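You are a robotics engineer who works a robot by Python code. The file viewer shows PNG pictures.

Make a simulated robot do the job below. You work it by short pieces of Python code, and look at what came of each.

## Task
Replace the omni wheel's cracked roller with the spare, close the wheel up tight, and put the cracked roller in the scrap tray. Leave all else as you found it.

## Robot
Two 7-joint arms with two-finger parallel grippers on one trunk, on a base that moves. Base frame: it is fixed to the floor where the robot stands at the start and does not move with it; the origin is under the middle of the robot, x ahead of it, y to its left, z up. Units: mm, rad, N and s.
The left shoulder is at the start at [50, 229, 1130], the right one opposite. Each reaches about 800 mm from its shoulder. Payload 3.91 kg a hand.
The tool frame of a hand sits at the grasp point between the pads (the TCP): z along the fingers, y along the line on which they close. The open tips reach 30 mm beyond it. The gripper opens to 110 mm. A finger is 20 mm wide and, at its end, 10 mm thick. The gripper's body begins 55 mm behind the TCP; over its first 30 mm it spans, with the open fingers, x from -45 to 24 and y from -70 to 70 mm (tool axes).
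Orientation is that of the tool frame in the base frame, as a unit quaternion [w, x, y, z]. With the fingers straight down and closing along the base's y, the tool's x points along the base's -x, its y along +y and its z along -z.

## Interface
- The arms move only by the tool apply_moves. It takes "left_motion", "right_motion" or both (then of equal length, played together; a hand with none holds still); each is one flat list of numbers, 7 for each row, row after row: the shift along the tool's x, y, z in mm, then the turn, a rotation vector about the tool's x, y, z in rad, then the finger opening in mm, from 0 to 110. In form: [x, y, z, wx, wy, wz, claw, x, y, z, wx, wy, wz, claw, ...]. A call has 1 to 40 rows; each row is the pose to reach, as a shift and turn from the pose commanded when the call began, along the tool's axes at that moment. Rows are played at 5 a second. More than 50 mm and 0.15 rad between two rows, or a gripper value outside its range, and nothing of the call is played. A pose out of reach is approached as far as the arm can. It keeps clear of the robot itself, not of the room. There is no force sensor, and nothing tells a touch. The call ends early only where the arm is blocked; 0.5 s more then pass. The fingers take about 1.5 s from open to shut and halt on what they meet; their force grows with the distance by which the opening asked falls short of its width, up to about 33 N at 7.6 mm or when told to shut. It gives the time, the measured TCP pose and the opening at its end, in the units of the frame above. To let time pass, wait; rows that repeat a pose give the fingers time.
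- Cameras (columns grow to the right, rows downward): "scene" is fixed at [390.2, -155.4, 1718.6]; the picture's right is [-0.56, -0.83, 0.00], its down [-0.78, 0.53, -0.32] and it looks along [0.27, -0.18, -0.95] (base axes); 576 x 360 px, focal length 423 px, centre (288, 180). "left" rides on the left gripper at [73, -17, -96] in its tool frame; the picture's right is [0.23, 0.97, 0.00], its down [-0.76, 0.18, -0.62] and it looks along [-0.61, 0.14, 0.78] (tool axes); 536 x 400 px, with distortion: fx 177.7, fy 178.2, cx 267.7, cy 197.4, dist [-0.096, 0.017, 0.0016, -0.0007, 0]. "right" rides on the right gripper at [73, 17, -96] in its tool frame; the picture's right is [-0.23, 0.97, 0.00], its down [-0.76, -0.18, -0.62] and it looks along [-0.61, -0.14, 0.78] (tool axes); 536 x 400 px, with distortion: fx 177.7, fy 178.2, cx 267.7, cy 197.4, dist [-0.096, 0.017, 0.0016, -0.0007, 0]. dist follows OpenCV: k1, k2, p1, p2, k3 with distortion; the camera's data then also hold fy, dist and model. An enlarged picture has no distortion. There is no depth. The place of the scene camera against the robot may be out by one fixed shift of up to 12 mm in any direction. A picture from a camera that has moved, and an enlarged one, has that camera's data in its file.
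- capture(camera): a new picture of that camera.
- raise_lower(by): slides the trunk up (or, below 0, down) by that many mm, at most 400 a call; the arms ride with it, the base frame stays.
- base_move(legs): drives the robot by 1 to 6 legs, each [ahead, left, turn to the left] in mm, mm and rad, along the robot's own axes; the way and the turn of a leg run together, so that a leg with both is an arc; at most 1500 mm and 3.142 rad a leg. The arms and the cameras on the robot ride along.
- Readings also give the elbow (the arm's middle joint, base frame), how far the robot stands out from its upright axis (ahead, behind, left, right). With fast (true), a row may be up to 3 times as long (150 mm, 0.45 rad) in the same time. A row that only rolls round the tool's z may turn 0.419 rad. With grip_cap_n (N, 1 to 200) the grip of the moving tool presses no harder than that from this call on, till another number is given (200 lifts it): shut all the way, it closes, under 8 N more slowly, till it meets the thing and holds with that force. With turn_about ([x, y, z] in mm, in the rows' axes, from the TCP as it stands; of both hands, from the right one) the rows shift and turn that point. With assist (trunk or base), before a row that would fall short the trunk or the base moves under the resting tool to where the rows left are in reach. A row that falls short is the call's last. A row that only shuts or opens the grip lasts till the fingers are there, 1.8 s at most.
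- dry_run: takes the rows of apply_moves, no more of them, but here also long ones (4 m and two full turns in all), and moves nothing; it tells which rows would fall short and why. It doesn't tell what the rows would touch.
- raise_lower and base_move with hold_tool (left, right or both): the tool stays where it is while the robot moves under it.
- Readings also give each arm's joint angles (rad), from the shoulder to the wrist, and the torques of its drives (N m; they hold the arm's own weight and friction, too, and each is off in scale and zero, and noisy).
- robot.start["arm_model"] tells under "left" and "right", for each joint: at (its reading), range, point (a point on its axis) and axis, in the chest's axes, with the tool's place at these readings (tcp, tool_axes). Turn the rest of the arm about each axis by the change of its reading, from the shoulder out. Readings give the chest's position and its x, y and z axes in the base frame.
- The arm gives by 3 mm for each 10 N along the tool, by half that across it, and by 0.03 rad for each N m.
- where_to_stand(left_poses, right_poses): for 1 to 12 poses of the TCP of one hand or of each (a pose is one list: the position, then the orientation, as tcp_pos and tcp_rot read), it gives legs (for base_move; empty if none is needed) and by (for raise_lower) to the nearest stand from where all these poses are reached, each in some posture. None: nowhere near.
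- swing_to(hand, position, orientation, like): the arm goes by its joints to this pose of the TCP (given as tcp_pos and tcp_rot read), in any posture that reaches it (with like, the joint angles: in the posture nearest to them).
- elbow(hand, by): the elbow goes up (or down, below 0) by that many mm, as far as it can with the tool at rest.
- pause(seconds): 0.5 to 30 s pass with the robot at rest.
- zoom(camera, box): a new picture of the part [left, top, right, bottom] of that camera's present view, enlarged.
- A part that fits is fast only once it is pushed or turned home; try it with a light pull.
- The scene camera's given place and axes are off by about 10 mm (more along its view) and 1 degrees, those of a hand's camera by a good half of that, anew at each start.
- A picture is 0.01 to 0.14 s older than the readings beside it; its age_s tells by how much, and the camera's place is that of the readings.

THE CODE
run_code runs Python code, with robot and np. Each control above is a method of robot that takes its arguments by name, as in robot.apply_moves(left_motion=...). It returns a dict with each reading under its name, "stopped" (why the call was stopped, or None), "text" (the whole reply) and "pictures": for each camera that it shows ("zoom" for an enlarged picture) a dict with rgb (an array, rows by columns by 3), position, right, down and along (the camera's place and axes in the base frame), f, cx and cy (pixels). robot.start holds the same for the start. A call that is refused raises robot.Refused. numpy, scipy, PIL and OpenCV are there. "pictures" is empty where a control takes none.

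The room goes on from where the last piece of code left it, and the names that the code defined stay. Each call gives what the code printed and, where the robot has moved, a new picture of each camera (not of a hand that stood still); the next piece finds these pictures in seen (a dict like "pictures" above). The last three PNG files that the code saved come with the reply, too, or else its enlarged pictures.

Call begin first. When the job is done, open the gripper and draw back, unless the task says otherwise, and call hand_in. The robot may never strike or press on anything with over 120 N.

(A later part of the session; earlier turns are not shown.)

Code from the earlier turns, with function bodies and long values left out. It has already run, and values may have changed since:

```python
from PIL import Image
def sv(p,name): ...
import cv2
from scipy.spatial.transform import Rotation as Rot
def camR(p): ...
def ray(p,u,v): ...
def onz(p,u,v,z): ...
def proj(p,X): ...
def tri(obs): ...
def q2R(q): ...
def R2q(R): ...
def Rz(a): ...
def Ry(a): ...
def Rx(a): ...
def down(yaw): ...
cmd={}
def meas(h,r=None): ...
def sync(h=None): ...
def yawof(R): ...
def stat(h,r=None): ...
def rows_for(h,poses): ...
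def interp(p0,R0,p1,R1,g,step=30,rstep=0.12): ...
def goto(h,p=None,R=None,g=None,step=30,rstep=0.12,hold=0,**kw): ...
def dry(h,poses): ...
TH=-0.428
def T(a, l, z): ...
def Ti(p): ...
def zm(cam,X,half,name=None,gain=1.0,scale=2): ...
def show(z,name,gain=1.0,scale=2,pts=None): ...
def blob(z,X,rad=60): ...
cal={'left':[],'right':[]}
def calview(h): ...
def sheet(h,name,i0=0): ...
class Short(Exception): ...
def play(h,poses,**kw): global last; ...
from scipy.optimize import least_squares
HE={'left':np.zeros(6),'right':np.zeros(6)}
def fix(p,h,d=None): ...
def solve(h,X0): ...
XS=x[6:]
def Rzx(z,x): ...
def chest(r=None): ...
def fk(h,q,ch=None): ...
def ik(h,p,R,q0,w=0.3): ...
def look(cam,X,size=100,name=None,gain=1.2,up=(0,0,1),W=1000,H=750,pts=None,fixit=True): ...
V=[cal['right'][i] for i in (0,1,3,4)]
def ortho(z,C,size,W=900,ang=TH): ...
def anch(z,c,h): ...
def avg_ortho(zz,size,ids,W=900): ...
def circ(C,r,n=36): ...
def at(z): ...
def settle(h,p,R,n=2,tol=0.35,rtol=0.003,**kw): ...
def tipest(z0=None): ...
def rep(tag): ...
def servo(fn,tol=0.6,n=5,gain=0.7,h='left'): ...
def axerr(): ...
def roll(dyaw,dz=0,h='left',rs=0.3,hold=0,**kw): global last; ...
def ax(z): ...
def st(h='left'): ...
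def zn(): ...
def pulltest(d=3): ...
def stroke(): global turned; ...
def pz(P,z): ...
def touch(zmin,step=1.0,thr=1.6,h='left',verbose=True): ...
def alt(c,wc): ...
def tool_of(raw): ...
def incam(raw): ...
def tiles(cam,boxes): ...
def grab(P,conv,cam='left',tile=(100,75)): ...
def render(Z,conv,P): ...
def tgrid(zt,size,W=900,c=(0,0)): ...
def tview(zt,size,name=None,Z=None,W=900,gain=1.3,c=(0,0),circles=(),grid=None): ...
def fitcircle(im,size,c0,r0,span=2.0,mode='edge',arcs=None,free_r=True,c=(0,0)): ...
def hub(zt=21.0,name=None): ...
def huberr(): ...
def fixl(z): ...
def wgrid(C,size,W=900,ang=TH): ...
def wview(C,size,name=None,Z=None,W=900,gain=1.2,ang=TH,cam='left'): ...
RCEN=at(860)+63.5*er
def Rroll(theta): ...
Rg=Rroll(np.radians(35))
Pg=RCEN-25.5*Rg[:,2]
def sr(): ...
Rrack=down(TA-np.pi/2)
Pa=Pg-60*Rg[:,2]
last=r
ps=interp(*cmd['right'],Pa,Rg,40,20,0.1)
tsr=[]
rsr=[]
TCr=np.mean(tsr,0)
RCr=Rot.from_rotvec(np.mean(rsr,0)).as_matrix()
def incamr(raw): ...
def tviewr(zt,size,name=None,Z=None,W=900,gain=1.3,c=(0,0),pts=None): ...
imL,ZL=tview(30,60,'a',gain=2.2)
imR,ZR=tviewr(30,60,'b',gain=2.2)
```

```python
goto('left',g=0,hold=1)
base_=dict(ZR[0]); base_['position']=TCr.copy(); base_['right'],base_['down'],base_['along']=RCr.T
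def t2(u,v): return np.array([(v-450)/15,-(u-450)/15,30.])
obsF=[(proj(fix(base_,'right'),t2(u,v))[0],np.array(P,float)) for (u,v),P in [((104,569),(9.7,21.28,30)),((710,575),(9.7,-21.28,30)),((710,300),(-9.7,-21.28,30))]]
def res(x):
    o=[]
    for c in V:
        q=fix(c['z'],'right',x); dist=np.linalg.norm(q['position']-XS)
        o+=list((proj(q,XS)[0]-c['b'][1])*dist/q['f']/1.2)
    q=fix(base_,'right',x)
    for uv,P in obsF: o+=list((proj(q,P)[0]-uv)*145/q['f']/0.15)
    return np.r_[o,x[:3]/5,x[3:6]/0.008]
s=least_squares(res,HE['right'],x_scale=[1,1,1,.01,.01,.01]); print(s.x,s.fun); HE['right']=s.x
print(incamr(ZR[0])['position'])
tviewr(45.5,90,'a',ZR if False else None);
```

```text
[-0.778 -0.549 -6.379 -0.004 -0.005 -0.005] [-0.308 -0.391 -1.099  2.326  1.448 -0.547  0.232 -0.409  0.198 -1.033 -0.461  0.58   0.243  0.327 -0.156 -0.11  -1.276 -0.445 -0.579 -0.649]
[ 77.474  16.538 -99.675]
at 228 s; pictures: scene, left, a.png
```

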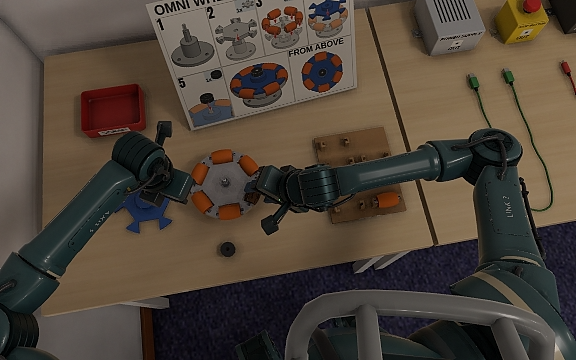

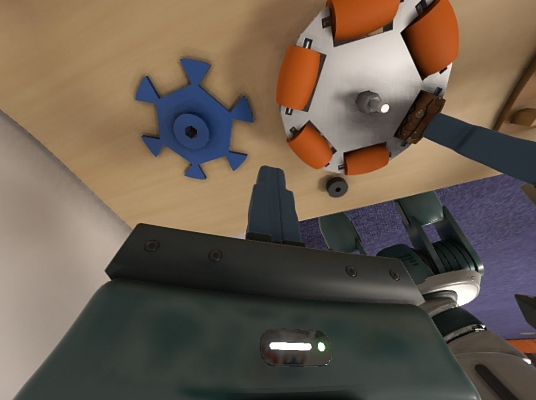

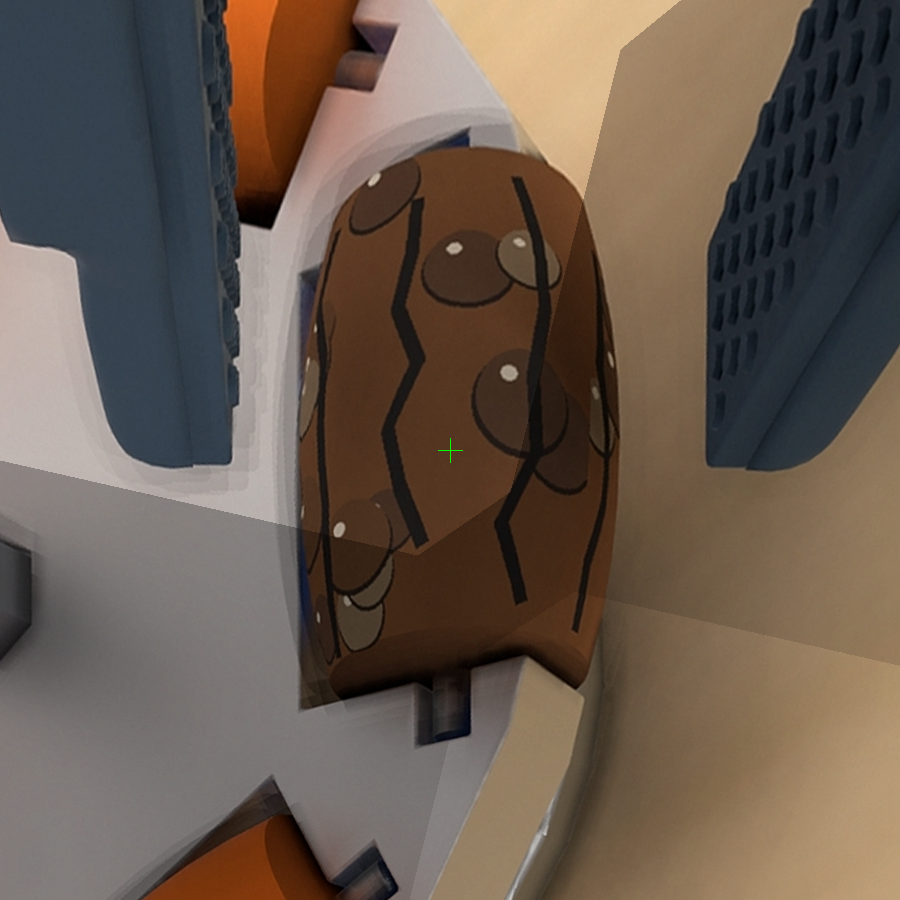

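```python
goto('right',cmd['right'][0]+Rg@[0.3,-0.6,20],step=4,hold=1); sr()
vl=look('left',RCEN+[0,0,5],100,'a',1.2); tviewr(25.5,90,'b');
```

```text
t 229.5 R pos [694.94  45.88 882.8 ] err [ 0.18 -0.9   2.26] [0.003 0.004 0.001] w 40.4 j [1.101, 0.607, -1.433, 2.002, -2.328, 1.098, -0.916] tq [11.53, 0.44, 4.6, 2.16] elb [ 646. -347. 1036.]
at 230 s; pictures: scene, right, a.png, b.png
```

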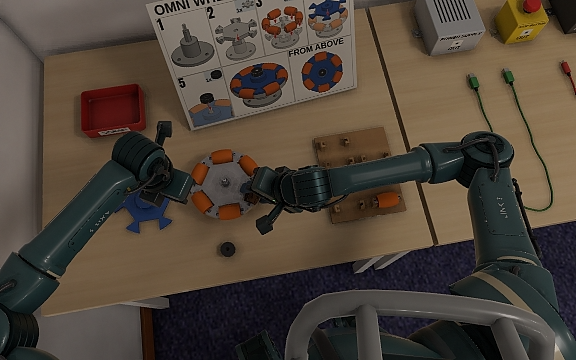

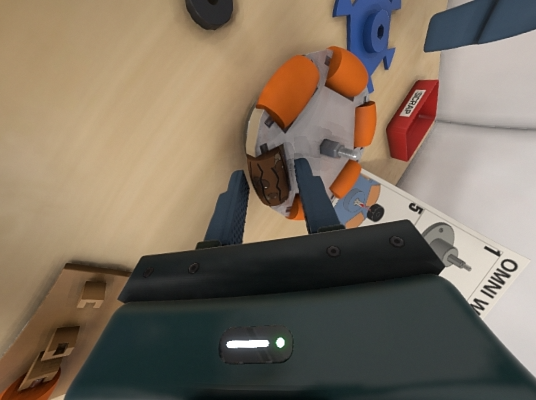

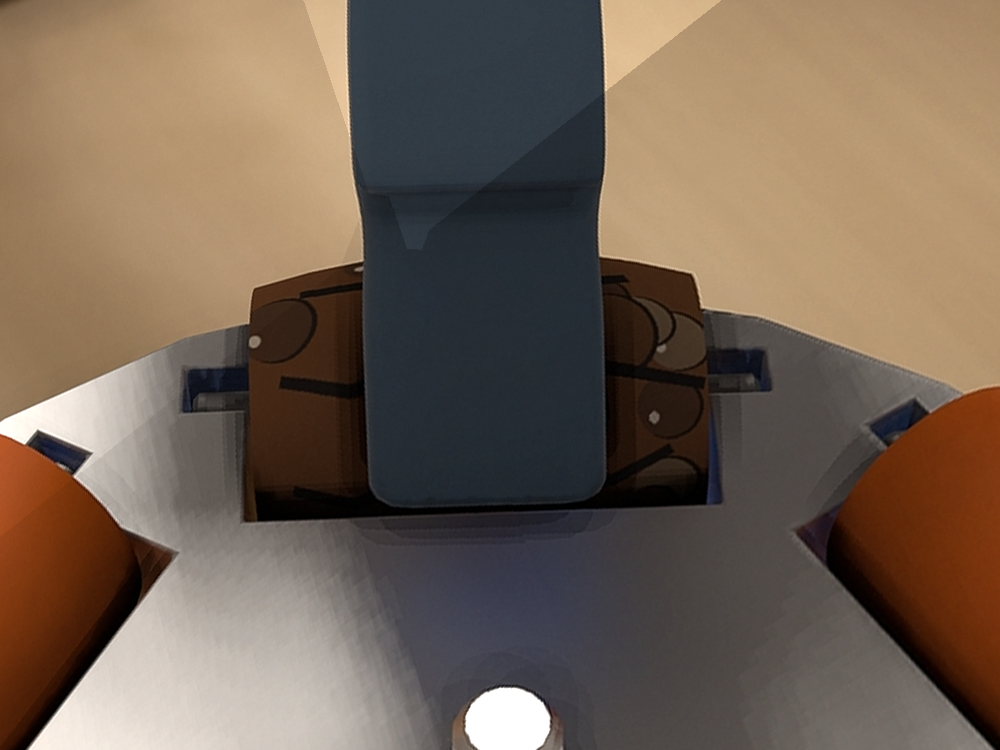

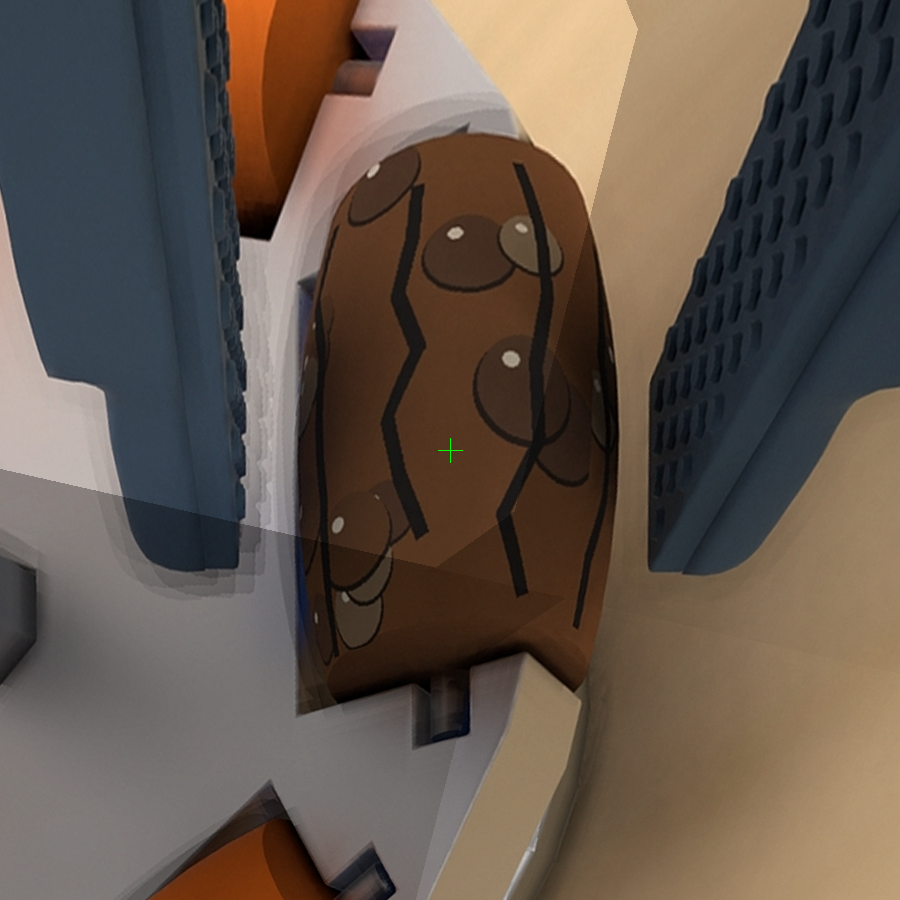

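```python
goto('right',cmd['right'][0]+[0,0,-1.3],hold=1); sr()
goto('right',g=0,hold=3,grip_cap_n=22); sr()
roll_cmd=(cmd['right'][0].copy(),cmd['right'][1].copy()); roll_meas=meas('right')
refRL=look('left',RCEN+[0,0,5],100,'a',1.2); refRR,refRZ=tviewr(25.5,90,'b')
for dz in [3,8]:
    goto('right',roll_cmd[0]+[0,0,dz],step=1.5,hold=1); sr()
vl=look('left',RCEN+[0,0,5],100,'c',1.2)
```

```text
t 230.1 R pos [693.88  44.84 880.7 ] err [-0.89 -1.93  1.46] [0.003 0.004 0.001] w 40.4 j [1.098, 0.607, -1.435, 2.0, -2.332, 1.096, -0.916] tq [11.41, 0.22, 4.65, 1.59] elb [ 646. -347. 1036.]
t 231.4 R pos [693.88  44.84 880.6 ] err [-0.89 -1.93  1.36] [0.003 0.004 0.001] w 30.8 j [1.098, 0.607, -1.435, 2.0, -2.334, 1.096, -0.916] tq [11.96, 0.45, 4.69, 1.99] elb [ 647. -351. 1033.]
t 232.1 R pos [693.49  45.21 883.1 ] err [-1.28 -1.56  0.86] [0.003 0.004 0.001] w 30.8 j [1.101, 0.607, -1.431, 2.004, -2.327, 1.101, -0.916] tq [12.3, 0.69, 4.89, 2.23] elb [ 646. -351. 1034.]
t 233.2 R pos [694.85  45.61 887.2 ] err [ 0.08 -1.16 -0.04] [0.003 0.004 0.001] w 30.8 j [1.11, 0.607, -1.426, 2.009, -2.316, 1.11, -0.916] tq [12.43, 0.76, 4.61, 2.15] elb [ 646. -351. 1038.]
at 233 s; pictures: scene, right, a.png, b.png, c.png
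```

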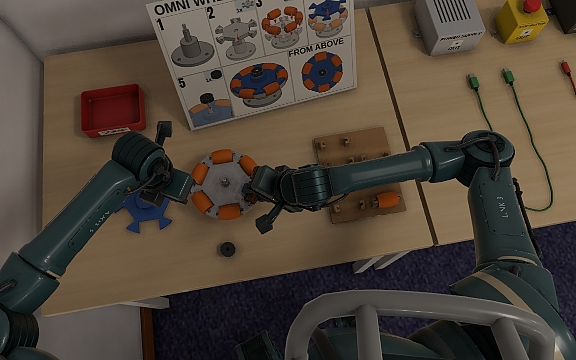

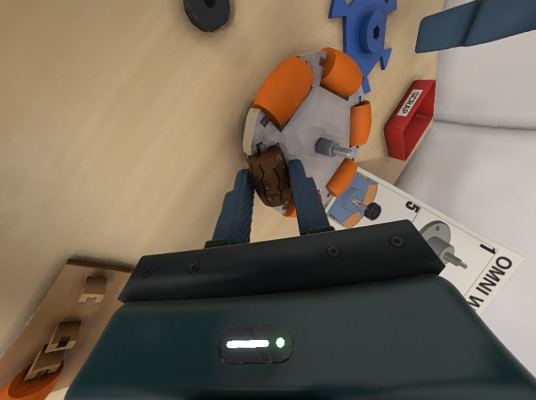

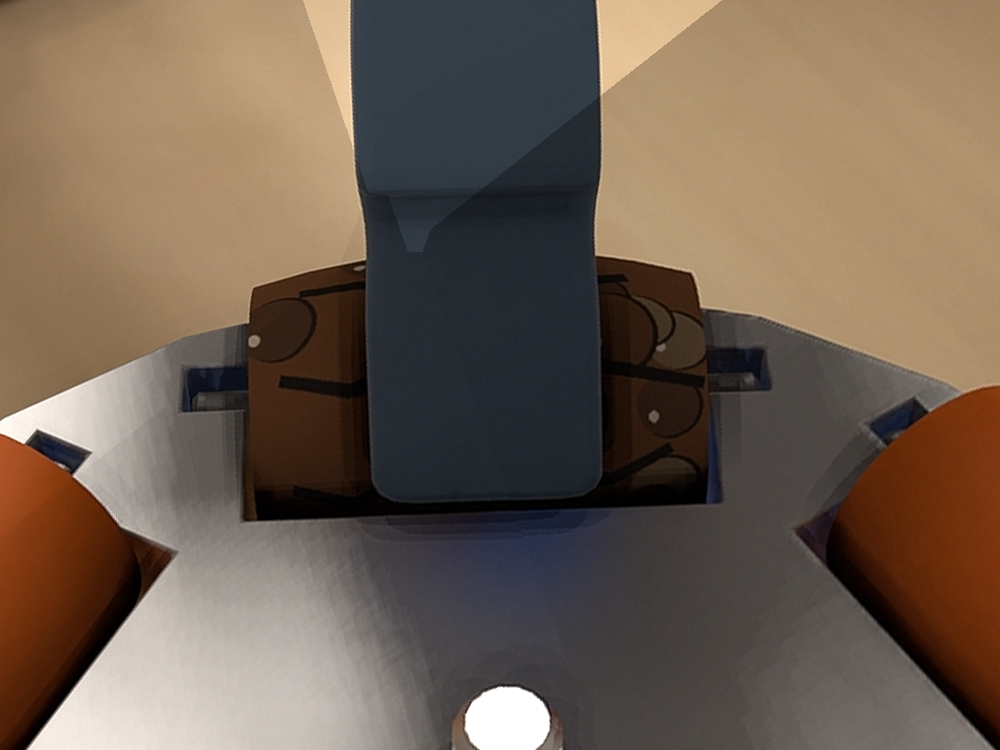

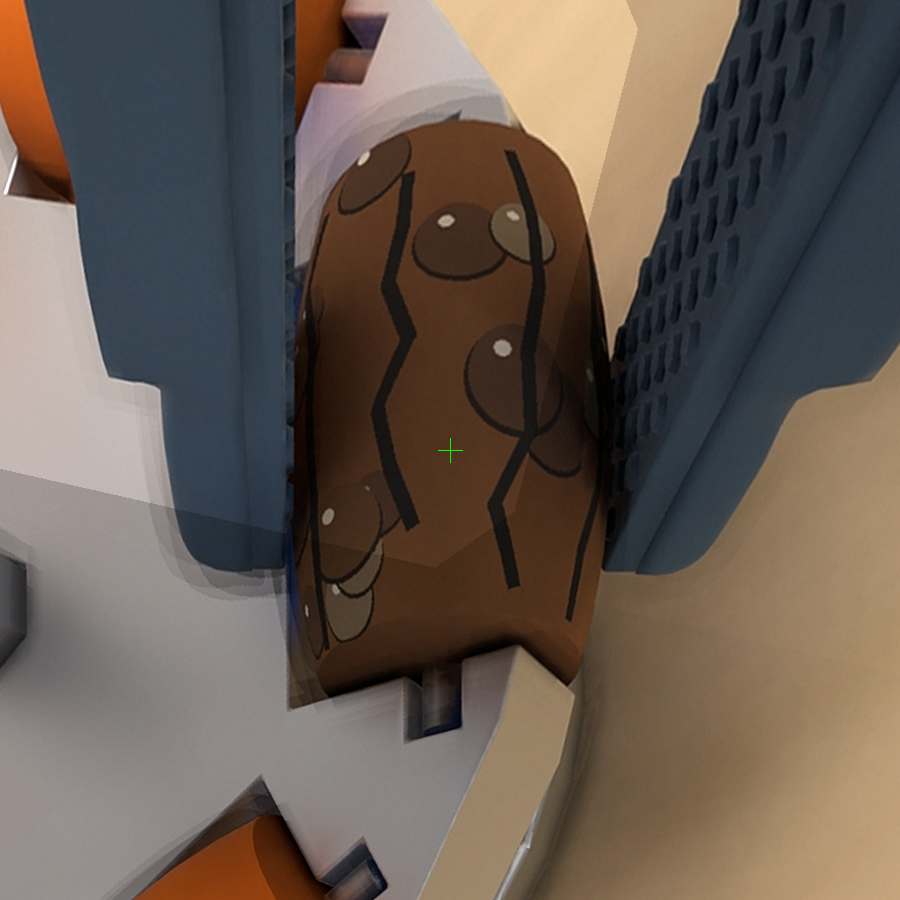

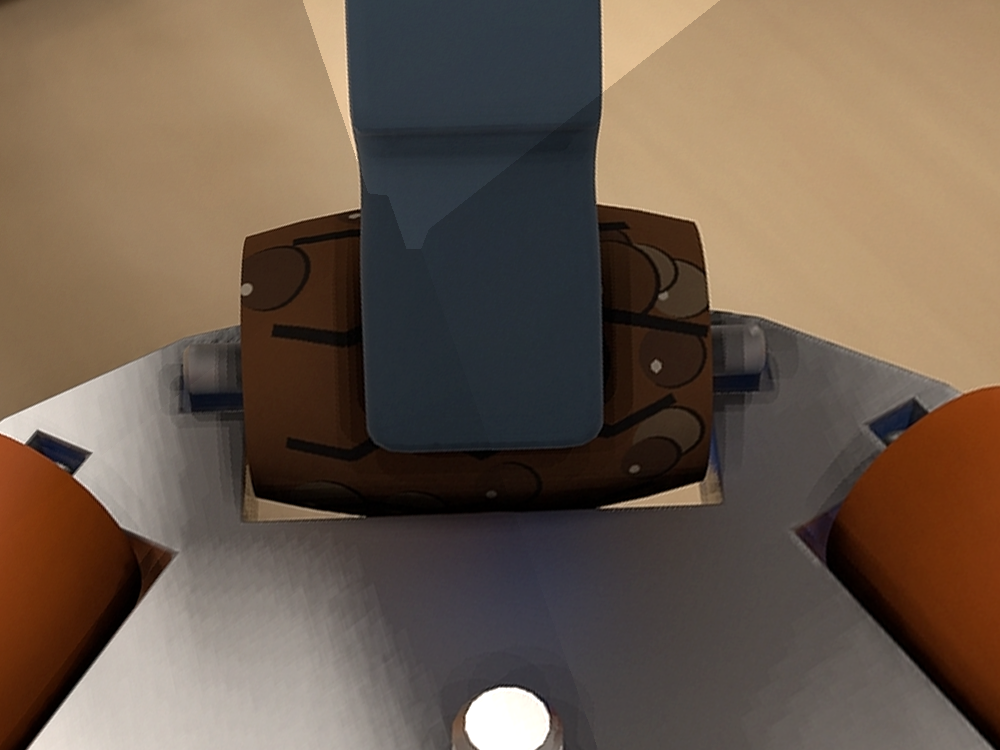

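```python
rrefs={8:(meas('right'),vl,tviewr(25.5,90)[1])}
for dz in [13,20]:
    goto('right',roll_cmd[0]+[0,0,dz],step=2,hold=1); sr(); rrefs[dz]=(meas('right'),look('left',RCEN+[0,0,5],100),tviewr(25.5,90)[1])
goto('right',roll_cmd[0]+[0,0,55],step=8)
hand_ref,hand_Z=tviewr(25.5,90,'c')
goto('right',T(660,-100,935),down(TH-1.0),step=20,rstep=0.1); sr()
CR=T(655,-151.5,0)
goto('right',pz(CR,885),Rrack,step=20); sr()
empty=look('left',RCEN+[0,0,5],100,'a',1.0)
tviewr(885-830,100,'b');
```

```text
t 234.1 R pos [694.8  45.7 891.7] err [ 0.04 -1.07 -0.54] [0.003 0.004 0.001] w 30.8 j [1.119, 0.609, -1.421, 2.014, -2.306, 1.119, -0.916] tq [12.55, 0.94, 4.94, 2.06] elb [ 646. -351. 1043.]
t 235.2 R pos [695.5   46.35 900.8 ] err [ 0.73 -0.43  1.56] [0.003 0.004 0.001] w 30.8 j [1.133, 0.609, -1.412, 2.023, -2.288, 1.133, -0.916] tq [12.33, 0.75, 4.85, 1.88] elb [ 650. -353. 1044.]
t 238.6 R pos [ 659.06 -101.95  935.4 ] err [-0.94 -1.95  0.4 ] [ 0.003 -0.003  0.002] w 30.8 j [1.265, 0.796, -1.321, 2.133, -1.74, 1.702, -0.565] tq [10.88, 0.63, 4.35, 0.27] elb [ 641. -401. 1091.]
t 240.1 R pos [ 655.02 -152.6   885.6 ] err [ 0.02 -1.1   0.6 ] [ 0.005  0.003 -0.004] w 30.8 j [1.11, 0.974, -1.333, 2.197, -1.861, 1.595, -0.124] tq [9.42, 1.63, 4.1, 0.94] elb [ 603. -451. 1071.]
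at 240 s; pictures: scene, right, c.png, a.png, b.png
```

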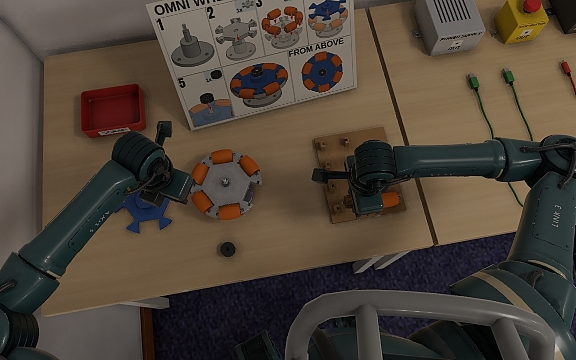

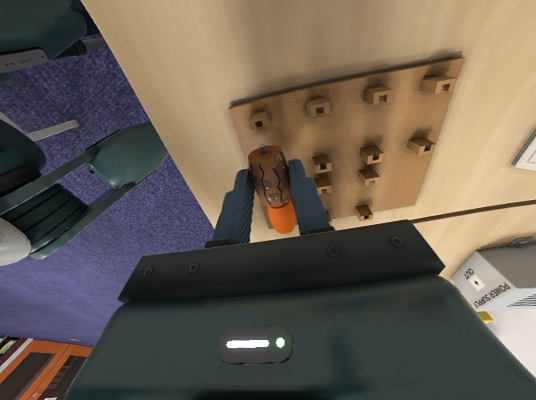

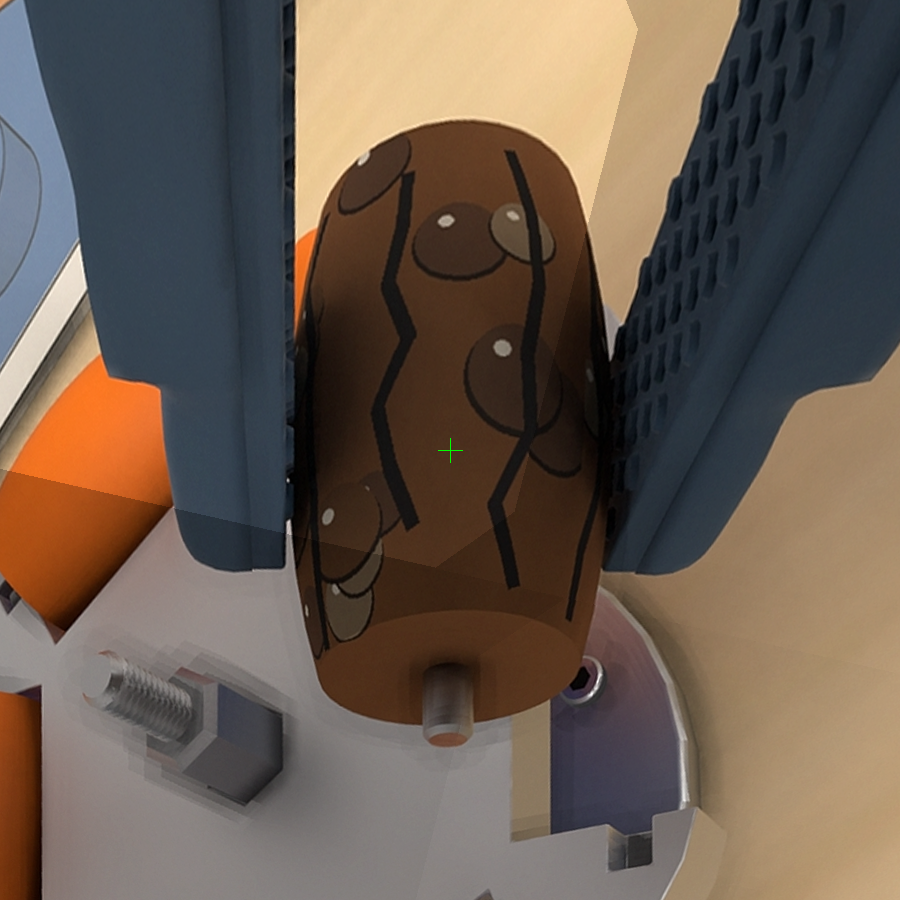

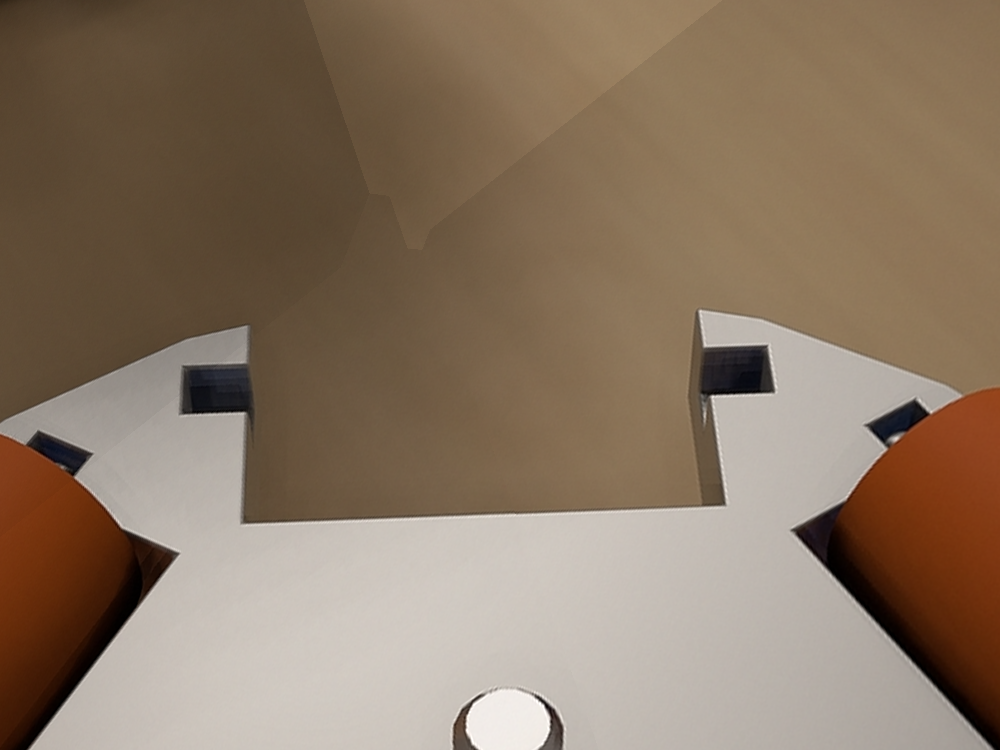

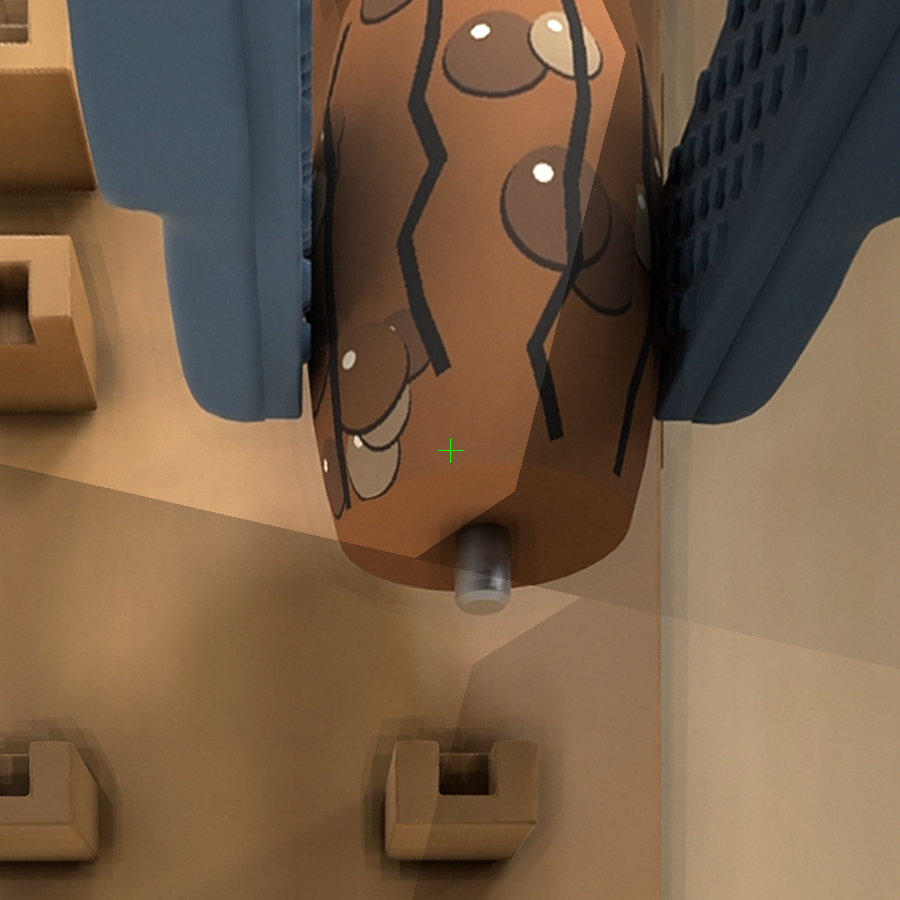

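```python
goto('right',cmd['right'][0]+Rrack@[9.3,-1.8,11],step=5,hold=1); sr()
zt=meas('right')[0][2]-829; im,Z=tviewr(zt,100,'a'); print(zt)
```

```text
t 241.1 R pos [ 652.6  -143.92  873.3 ] err [-0.39 -1.68 -0.7 ] [0.004 0.001 0.001] w 30.8 j [1.093, 0.937, -1.351, 2.175, -1.894, 1.585, -0.11] tq [9.52, 2.31, 4.16, 1.79] elb [ 609. -441. 1064.]
44.299999999999955
at 241 s; pictures: scene, right, a.png
```

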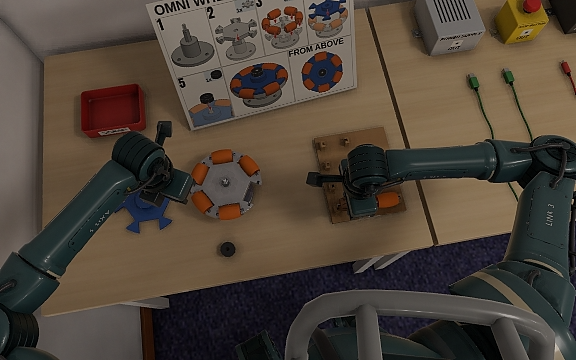

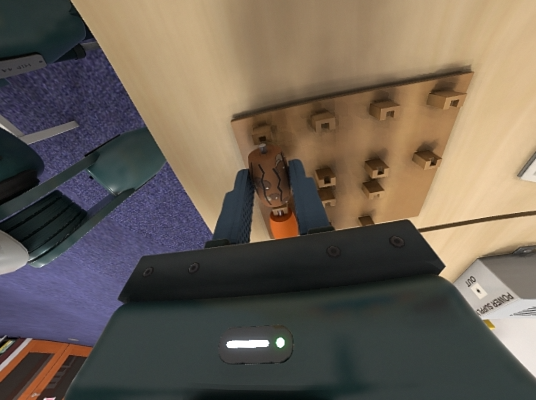

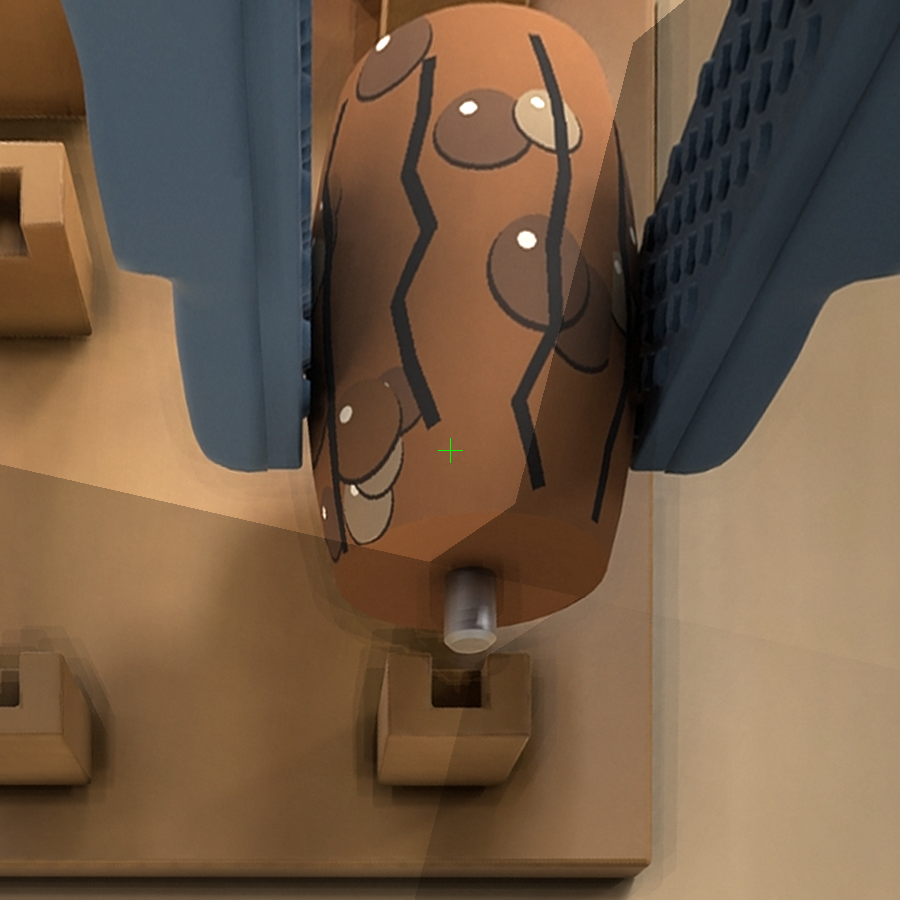

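```python
goto('right',cmd['right'][0]+Rrack@[-0.8,-1.0,14],step=3,hold=1); sr()
zt=meas('right')[0][2]-829; im,Z=tviewr(zt,50,'a',c=(20,0)); print(zt)
```

```text
t 242.4 R pos [ 651.79 -145.28  862.  ] err [-0.21 -2.21  2.  ] [ 0.002  0.001 -0.001] w 30.7 j [1.068, 0.939, -1.367, 2.166, -1.925, 1.56, -0.115] tq [8.88, 0.59, 3.56, 1.1] elb [ 609. -442. 1061.]
33.0
at 242 s; pictures: scene, right, a.png
```

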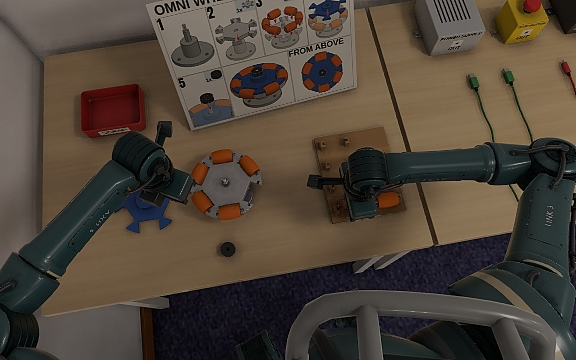

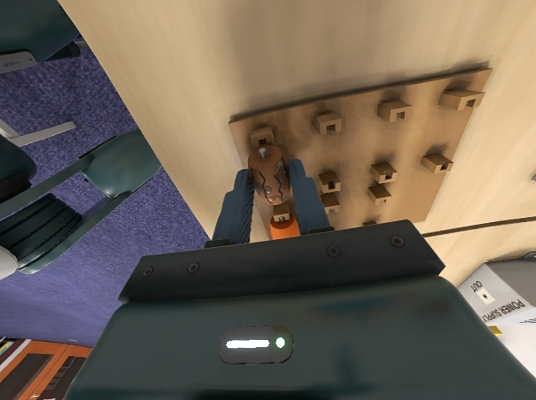

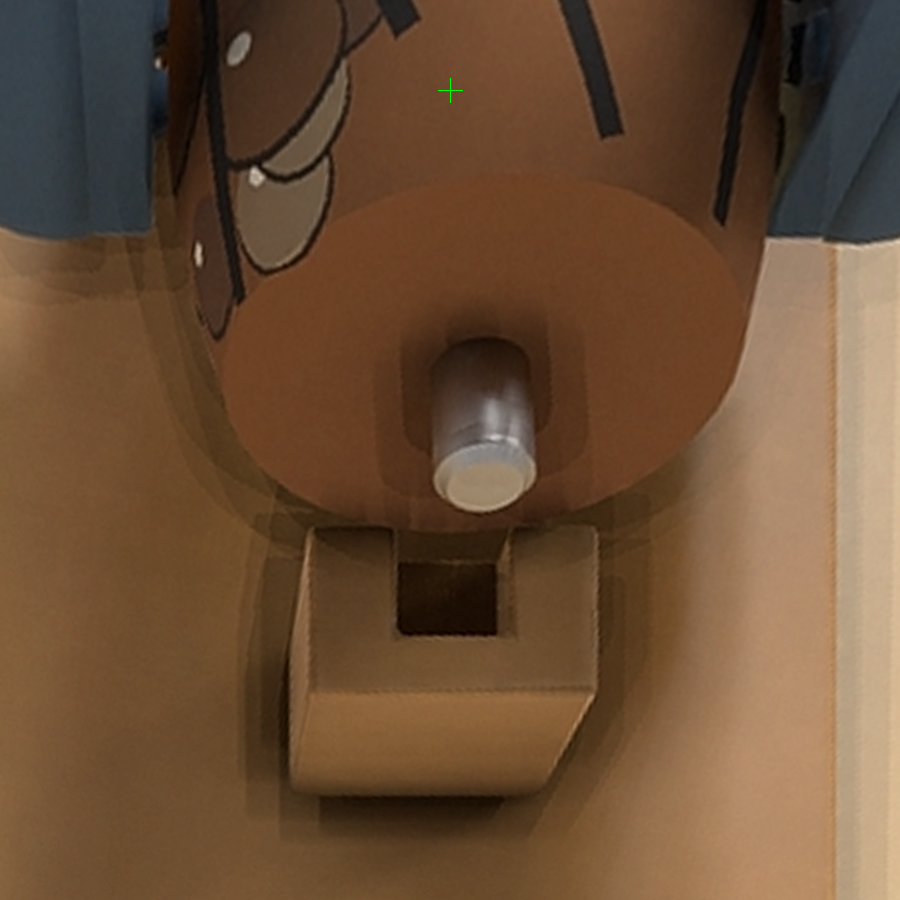

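```python
def touch2(h,zmin,step=1.0,need=2.0):
    """lower until the measured height stands still while the commanded one drops by need"""
    log=[(cmd[h][0][2],meas(h)[0][2],last[h+'_joint torques'][0])]; hit=False
    while cmd[h][0][2]-step>=zmin-1e-6:
        goto(h,cmd[h][0]-[0,0,step],hold=1)
        log.append((cmd[h][0][2],meas(h)[0][2],last[h+'_joint torques'][0]))
        k=int(round(need/step))
        if len(log)>k and abs(log[-1-k][1]-log[-1][1])<0.35: hit=True; break
    print([tuple(round(float(x),1) for x in l) for l in log]); return hit
goto('right',cmd['right'][0]+Rrack@[0.4,0,4],step=2,hold=1)
print(touch2('right',845)); sr()
zt=meas('right')[0][2]-829; im,Z=tviewr(zt,50,'a',c=(20,0)); print(zt)
vl=look('left',pz(T(652,-146,0),828),100,'b',1.3)
```

```text
[(856.0, 860.1, 6.5), (855.0, 860.1, 6.9), (854.0, 860.0, 5.5)]
True
t 244.3 R pos [ 651.53 -144.95  860.  ] err [-0.46 -2.29  6.  ] [-0.003  0.001 -0.001] w 30.8 j [1.065, 0.934, -1.37, 2.164, -1.934, 1.562, -0.112] tq [5.49, -0.2, 1.4, 0.79] elb [ 609. -441. 1057.]
31.0
at 244 s; pictures: scene, a.png, b.png
```

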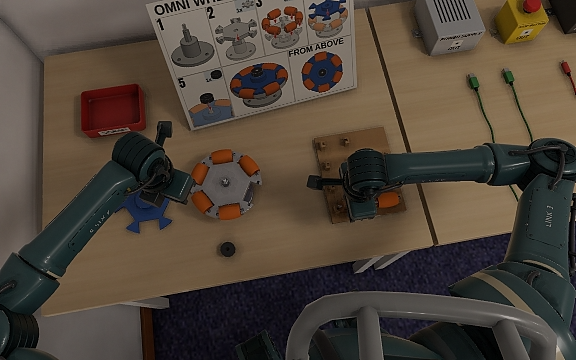

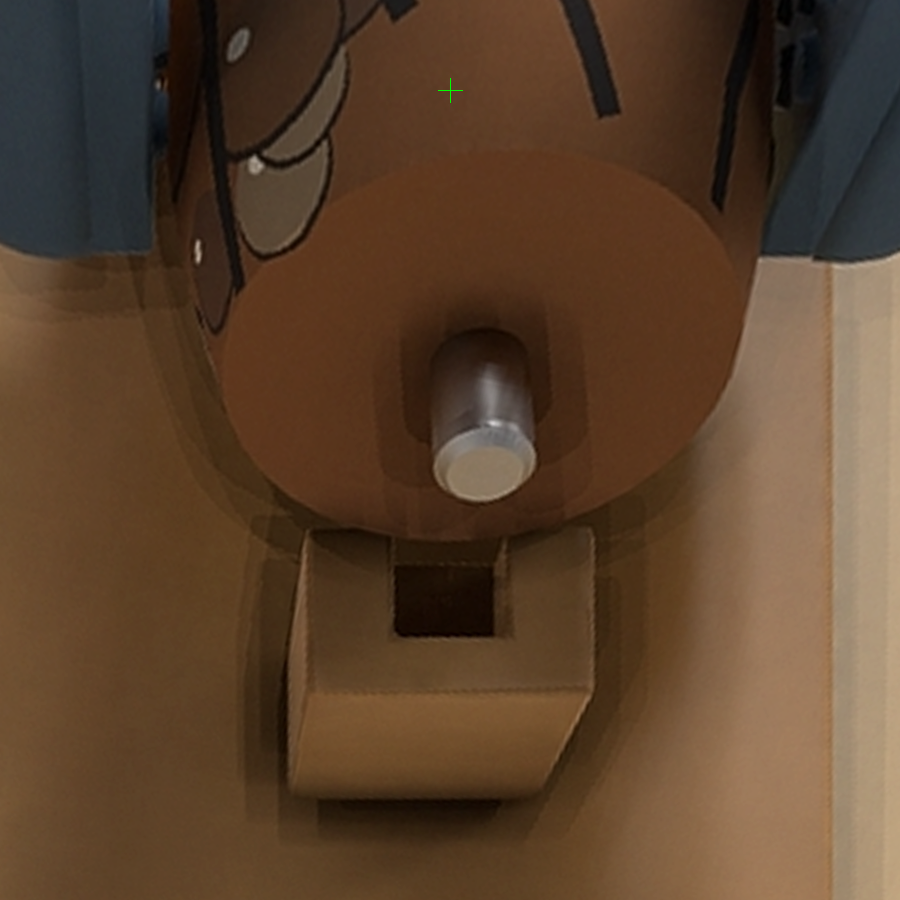

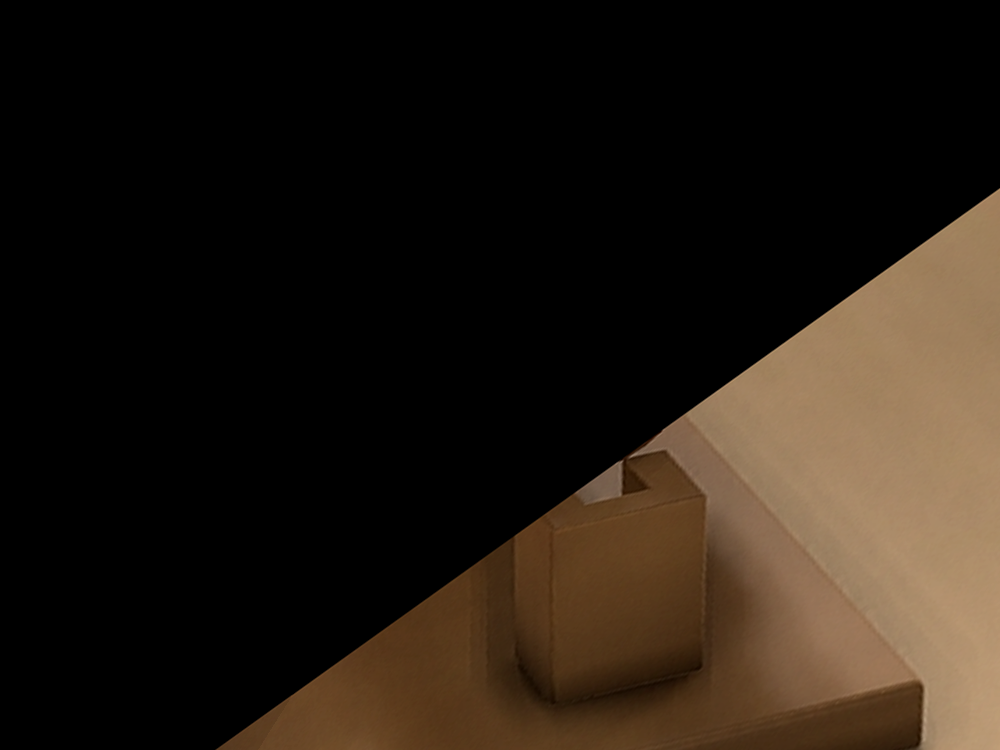

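```python
goto('right',pz(cmd['right'][0],861),step=2,hold=1); sr()
goto('right',cmd['right'][0]+Rrack@[-1.5,0,0],step=0.5,hold=1); sr()
im,Z=tviewr(meas('right')[0][2]-829,50,'a',c=(20,0))
print(touch2('right',856)); sr()
im,Z=tviewr(meas('right')[0][2]-829,50,'b',c=(20,0))
```

```text
t 245.6 R pos [ 651.57 -143.84  861.2 ] err [-0.42 -1.17  0.2 ] [0.004 0.001 0.001] w 30.8 j [1.087, 0.935, -1.389, 2.168, -1.92, 1.552, -0.106] tq [9.39, 2.16, 4.13, 1.69] elb [ 608. -440. 1065.]
t 246.7 R pos [ 650.95 -146.32  860.5 ] err [-1.08 -2.15 -0.5 ] [0.004 0.001 0.001] w 30.8 j [1.086, 0.944, -1.389, 2.169, -1.92, 1.548, -0.11] tq [9.07, 2.17, 4.37, 1.73] elb [ 606. -445. 1061.]
[(861.0, 860.5, 9.1), (860.0, 861.0, 10.1), (859.0, 860.8, 9.4)]
True
t 247.7 R pos [ 651.05 -146.06  860.8 ] err [-0.98 -1.89  1.8 ] [0.001 0.006 0.001] w 30.8 j [1.084, 0.939, -1.391, 2.166, -1.922, 1.55, -0.11] tq [9.38, 1.61, 3.67, 1.24] elb [ 608. -444. 1065.]
at 248 s; pictures: scene, a.png, b.png
```

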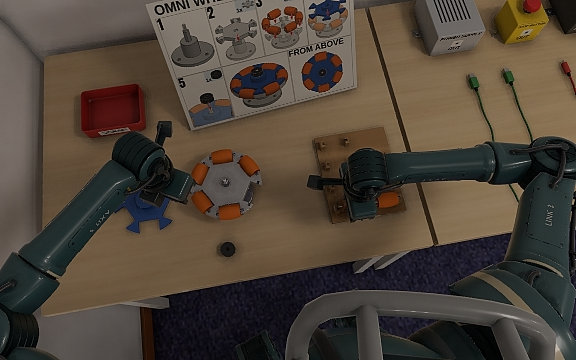

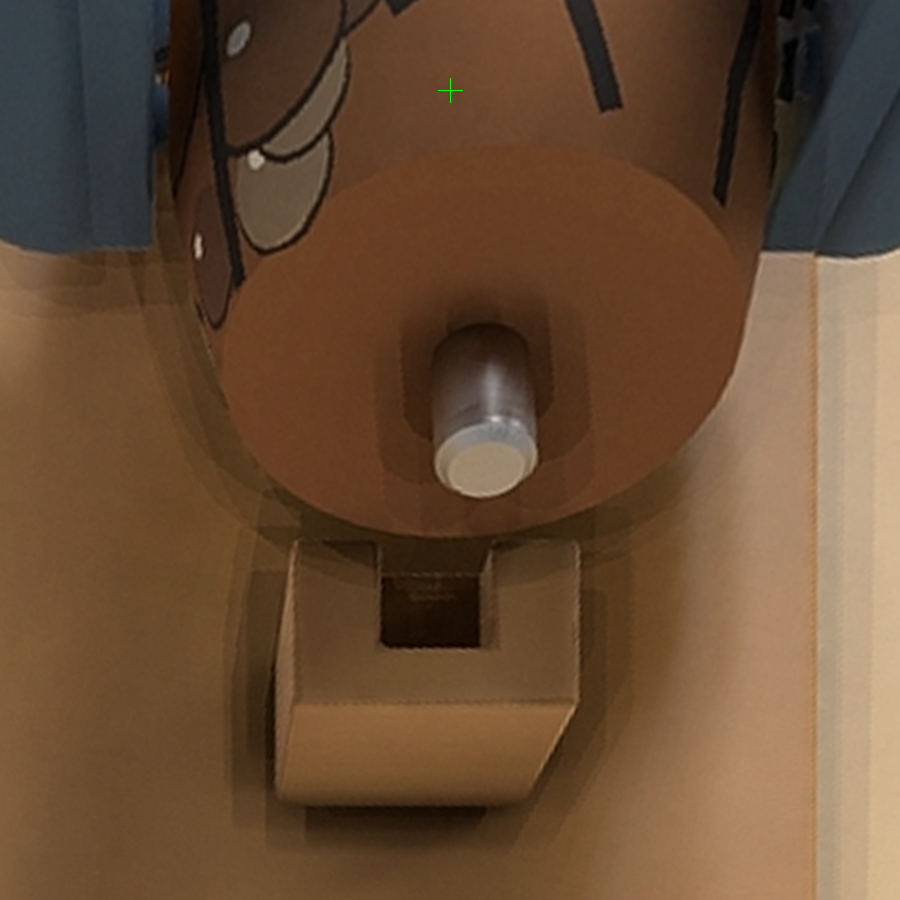

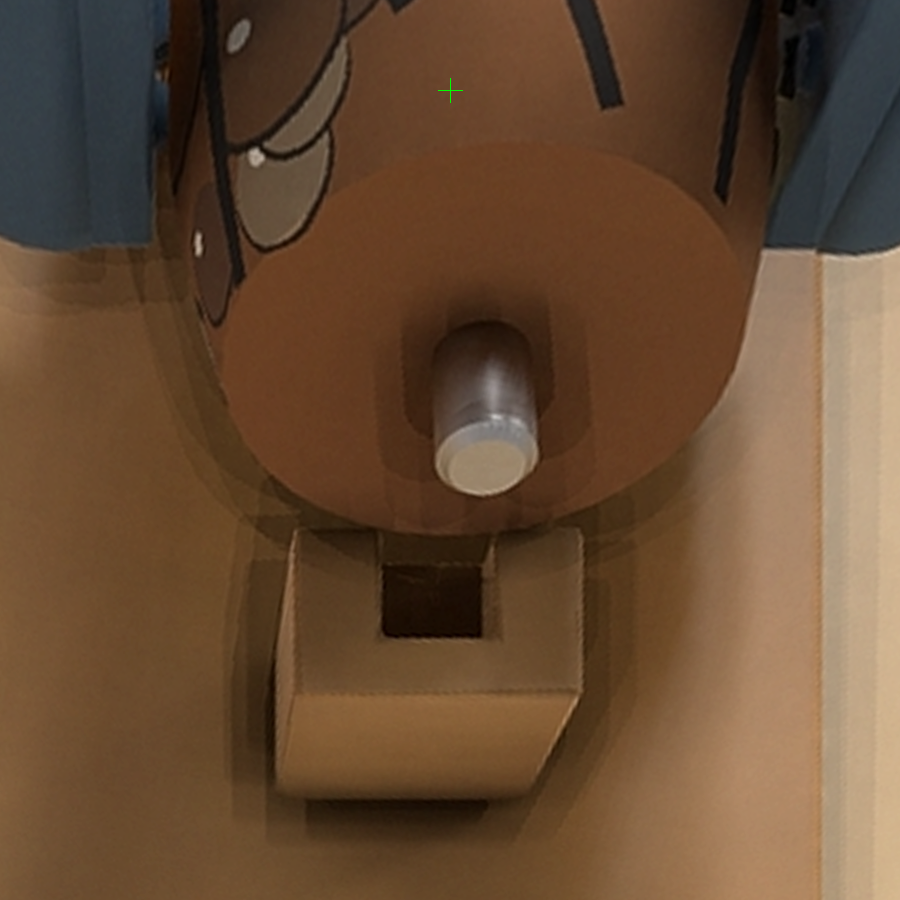

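```python
goto('right',pz(cmd['right'][0],861.5),step=2,hold=1)
goto('right',cmd['right'][0]+Rrack@[-1.5,0.7,0],step=0.5,hold=1); sr()
im,Z=tviewr(meas('right')[0][2]-829,50,'a',c=(20,0))
im,Z=tviewr(meas('right')[0][2]-829,130,'b')
```

```text
t 249.6 R pos [ 653.26 -145.37  861.5 ] err [0.5  0.28 0.  ] [ 0.007  0.004 -0.001] w 30.8 j [1.086, 0.944, -1.388, 2.168, -1.916, 1.548, -0.113] tq [9.99, 2.43, 4.34, 1.18] elb [ 608. -444. 1060.]
at 250 s; pictures: scene, a.png, b.png
```

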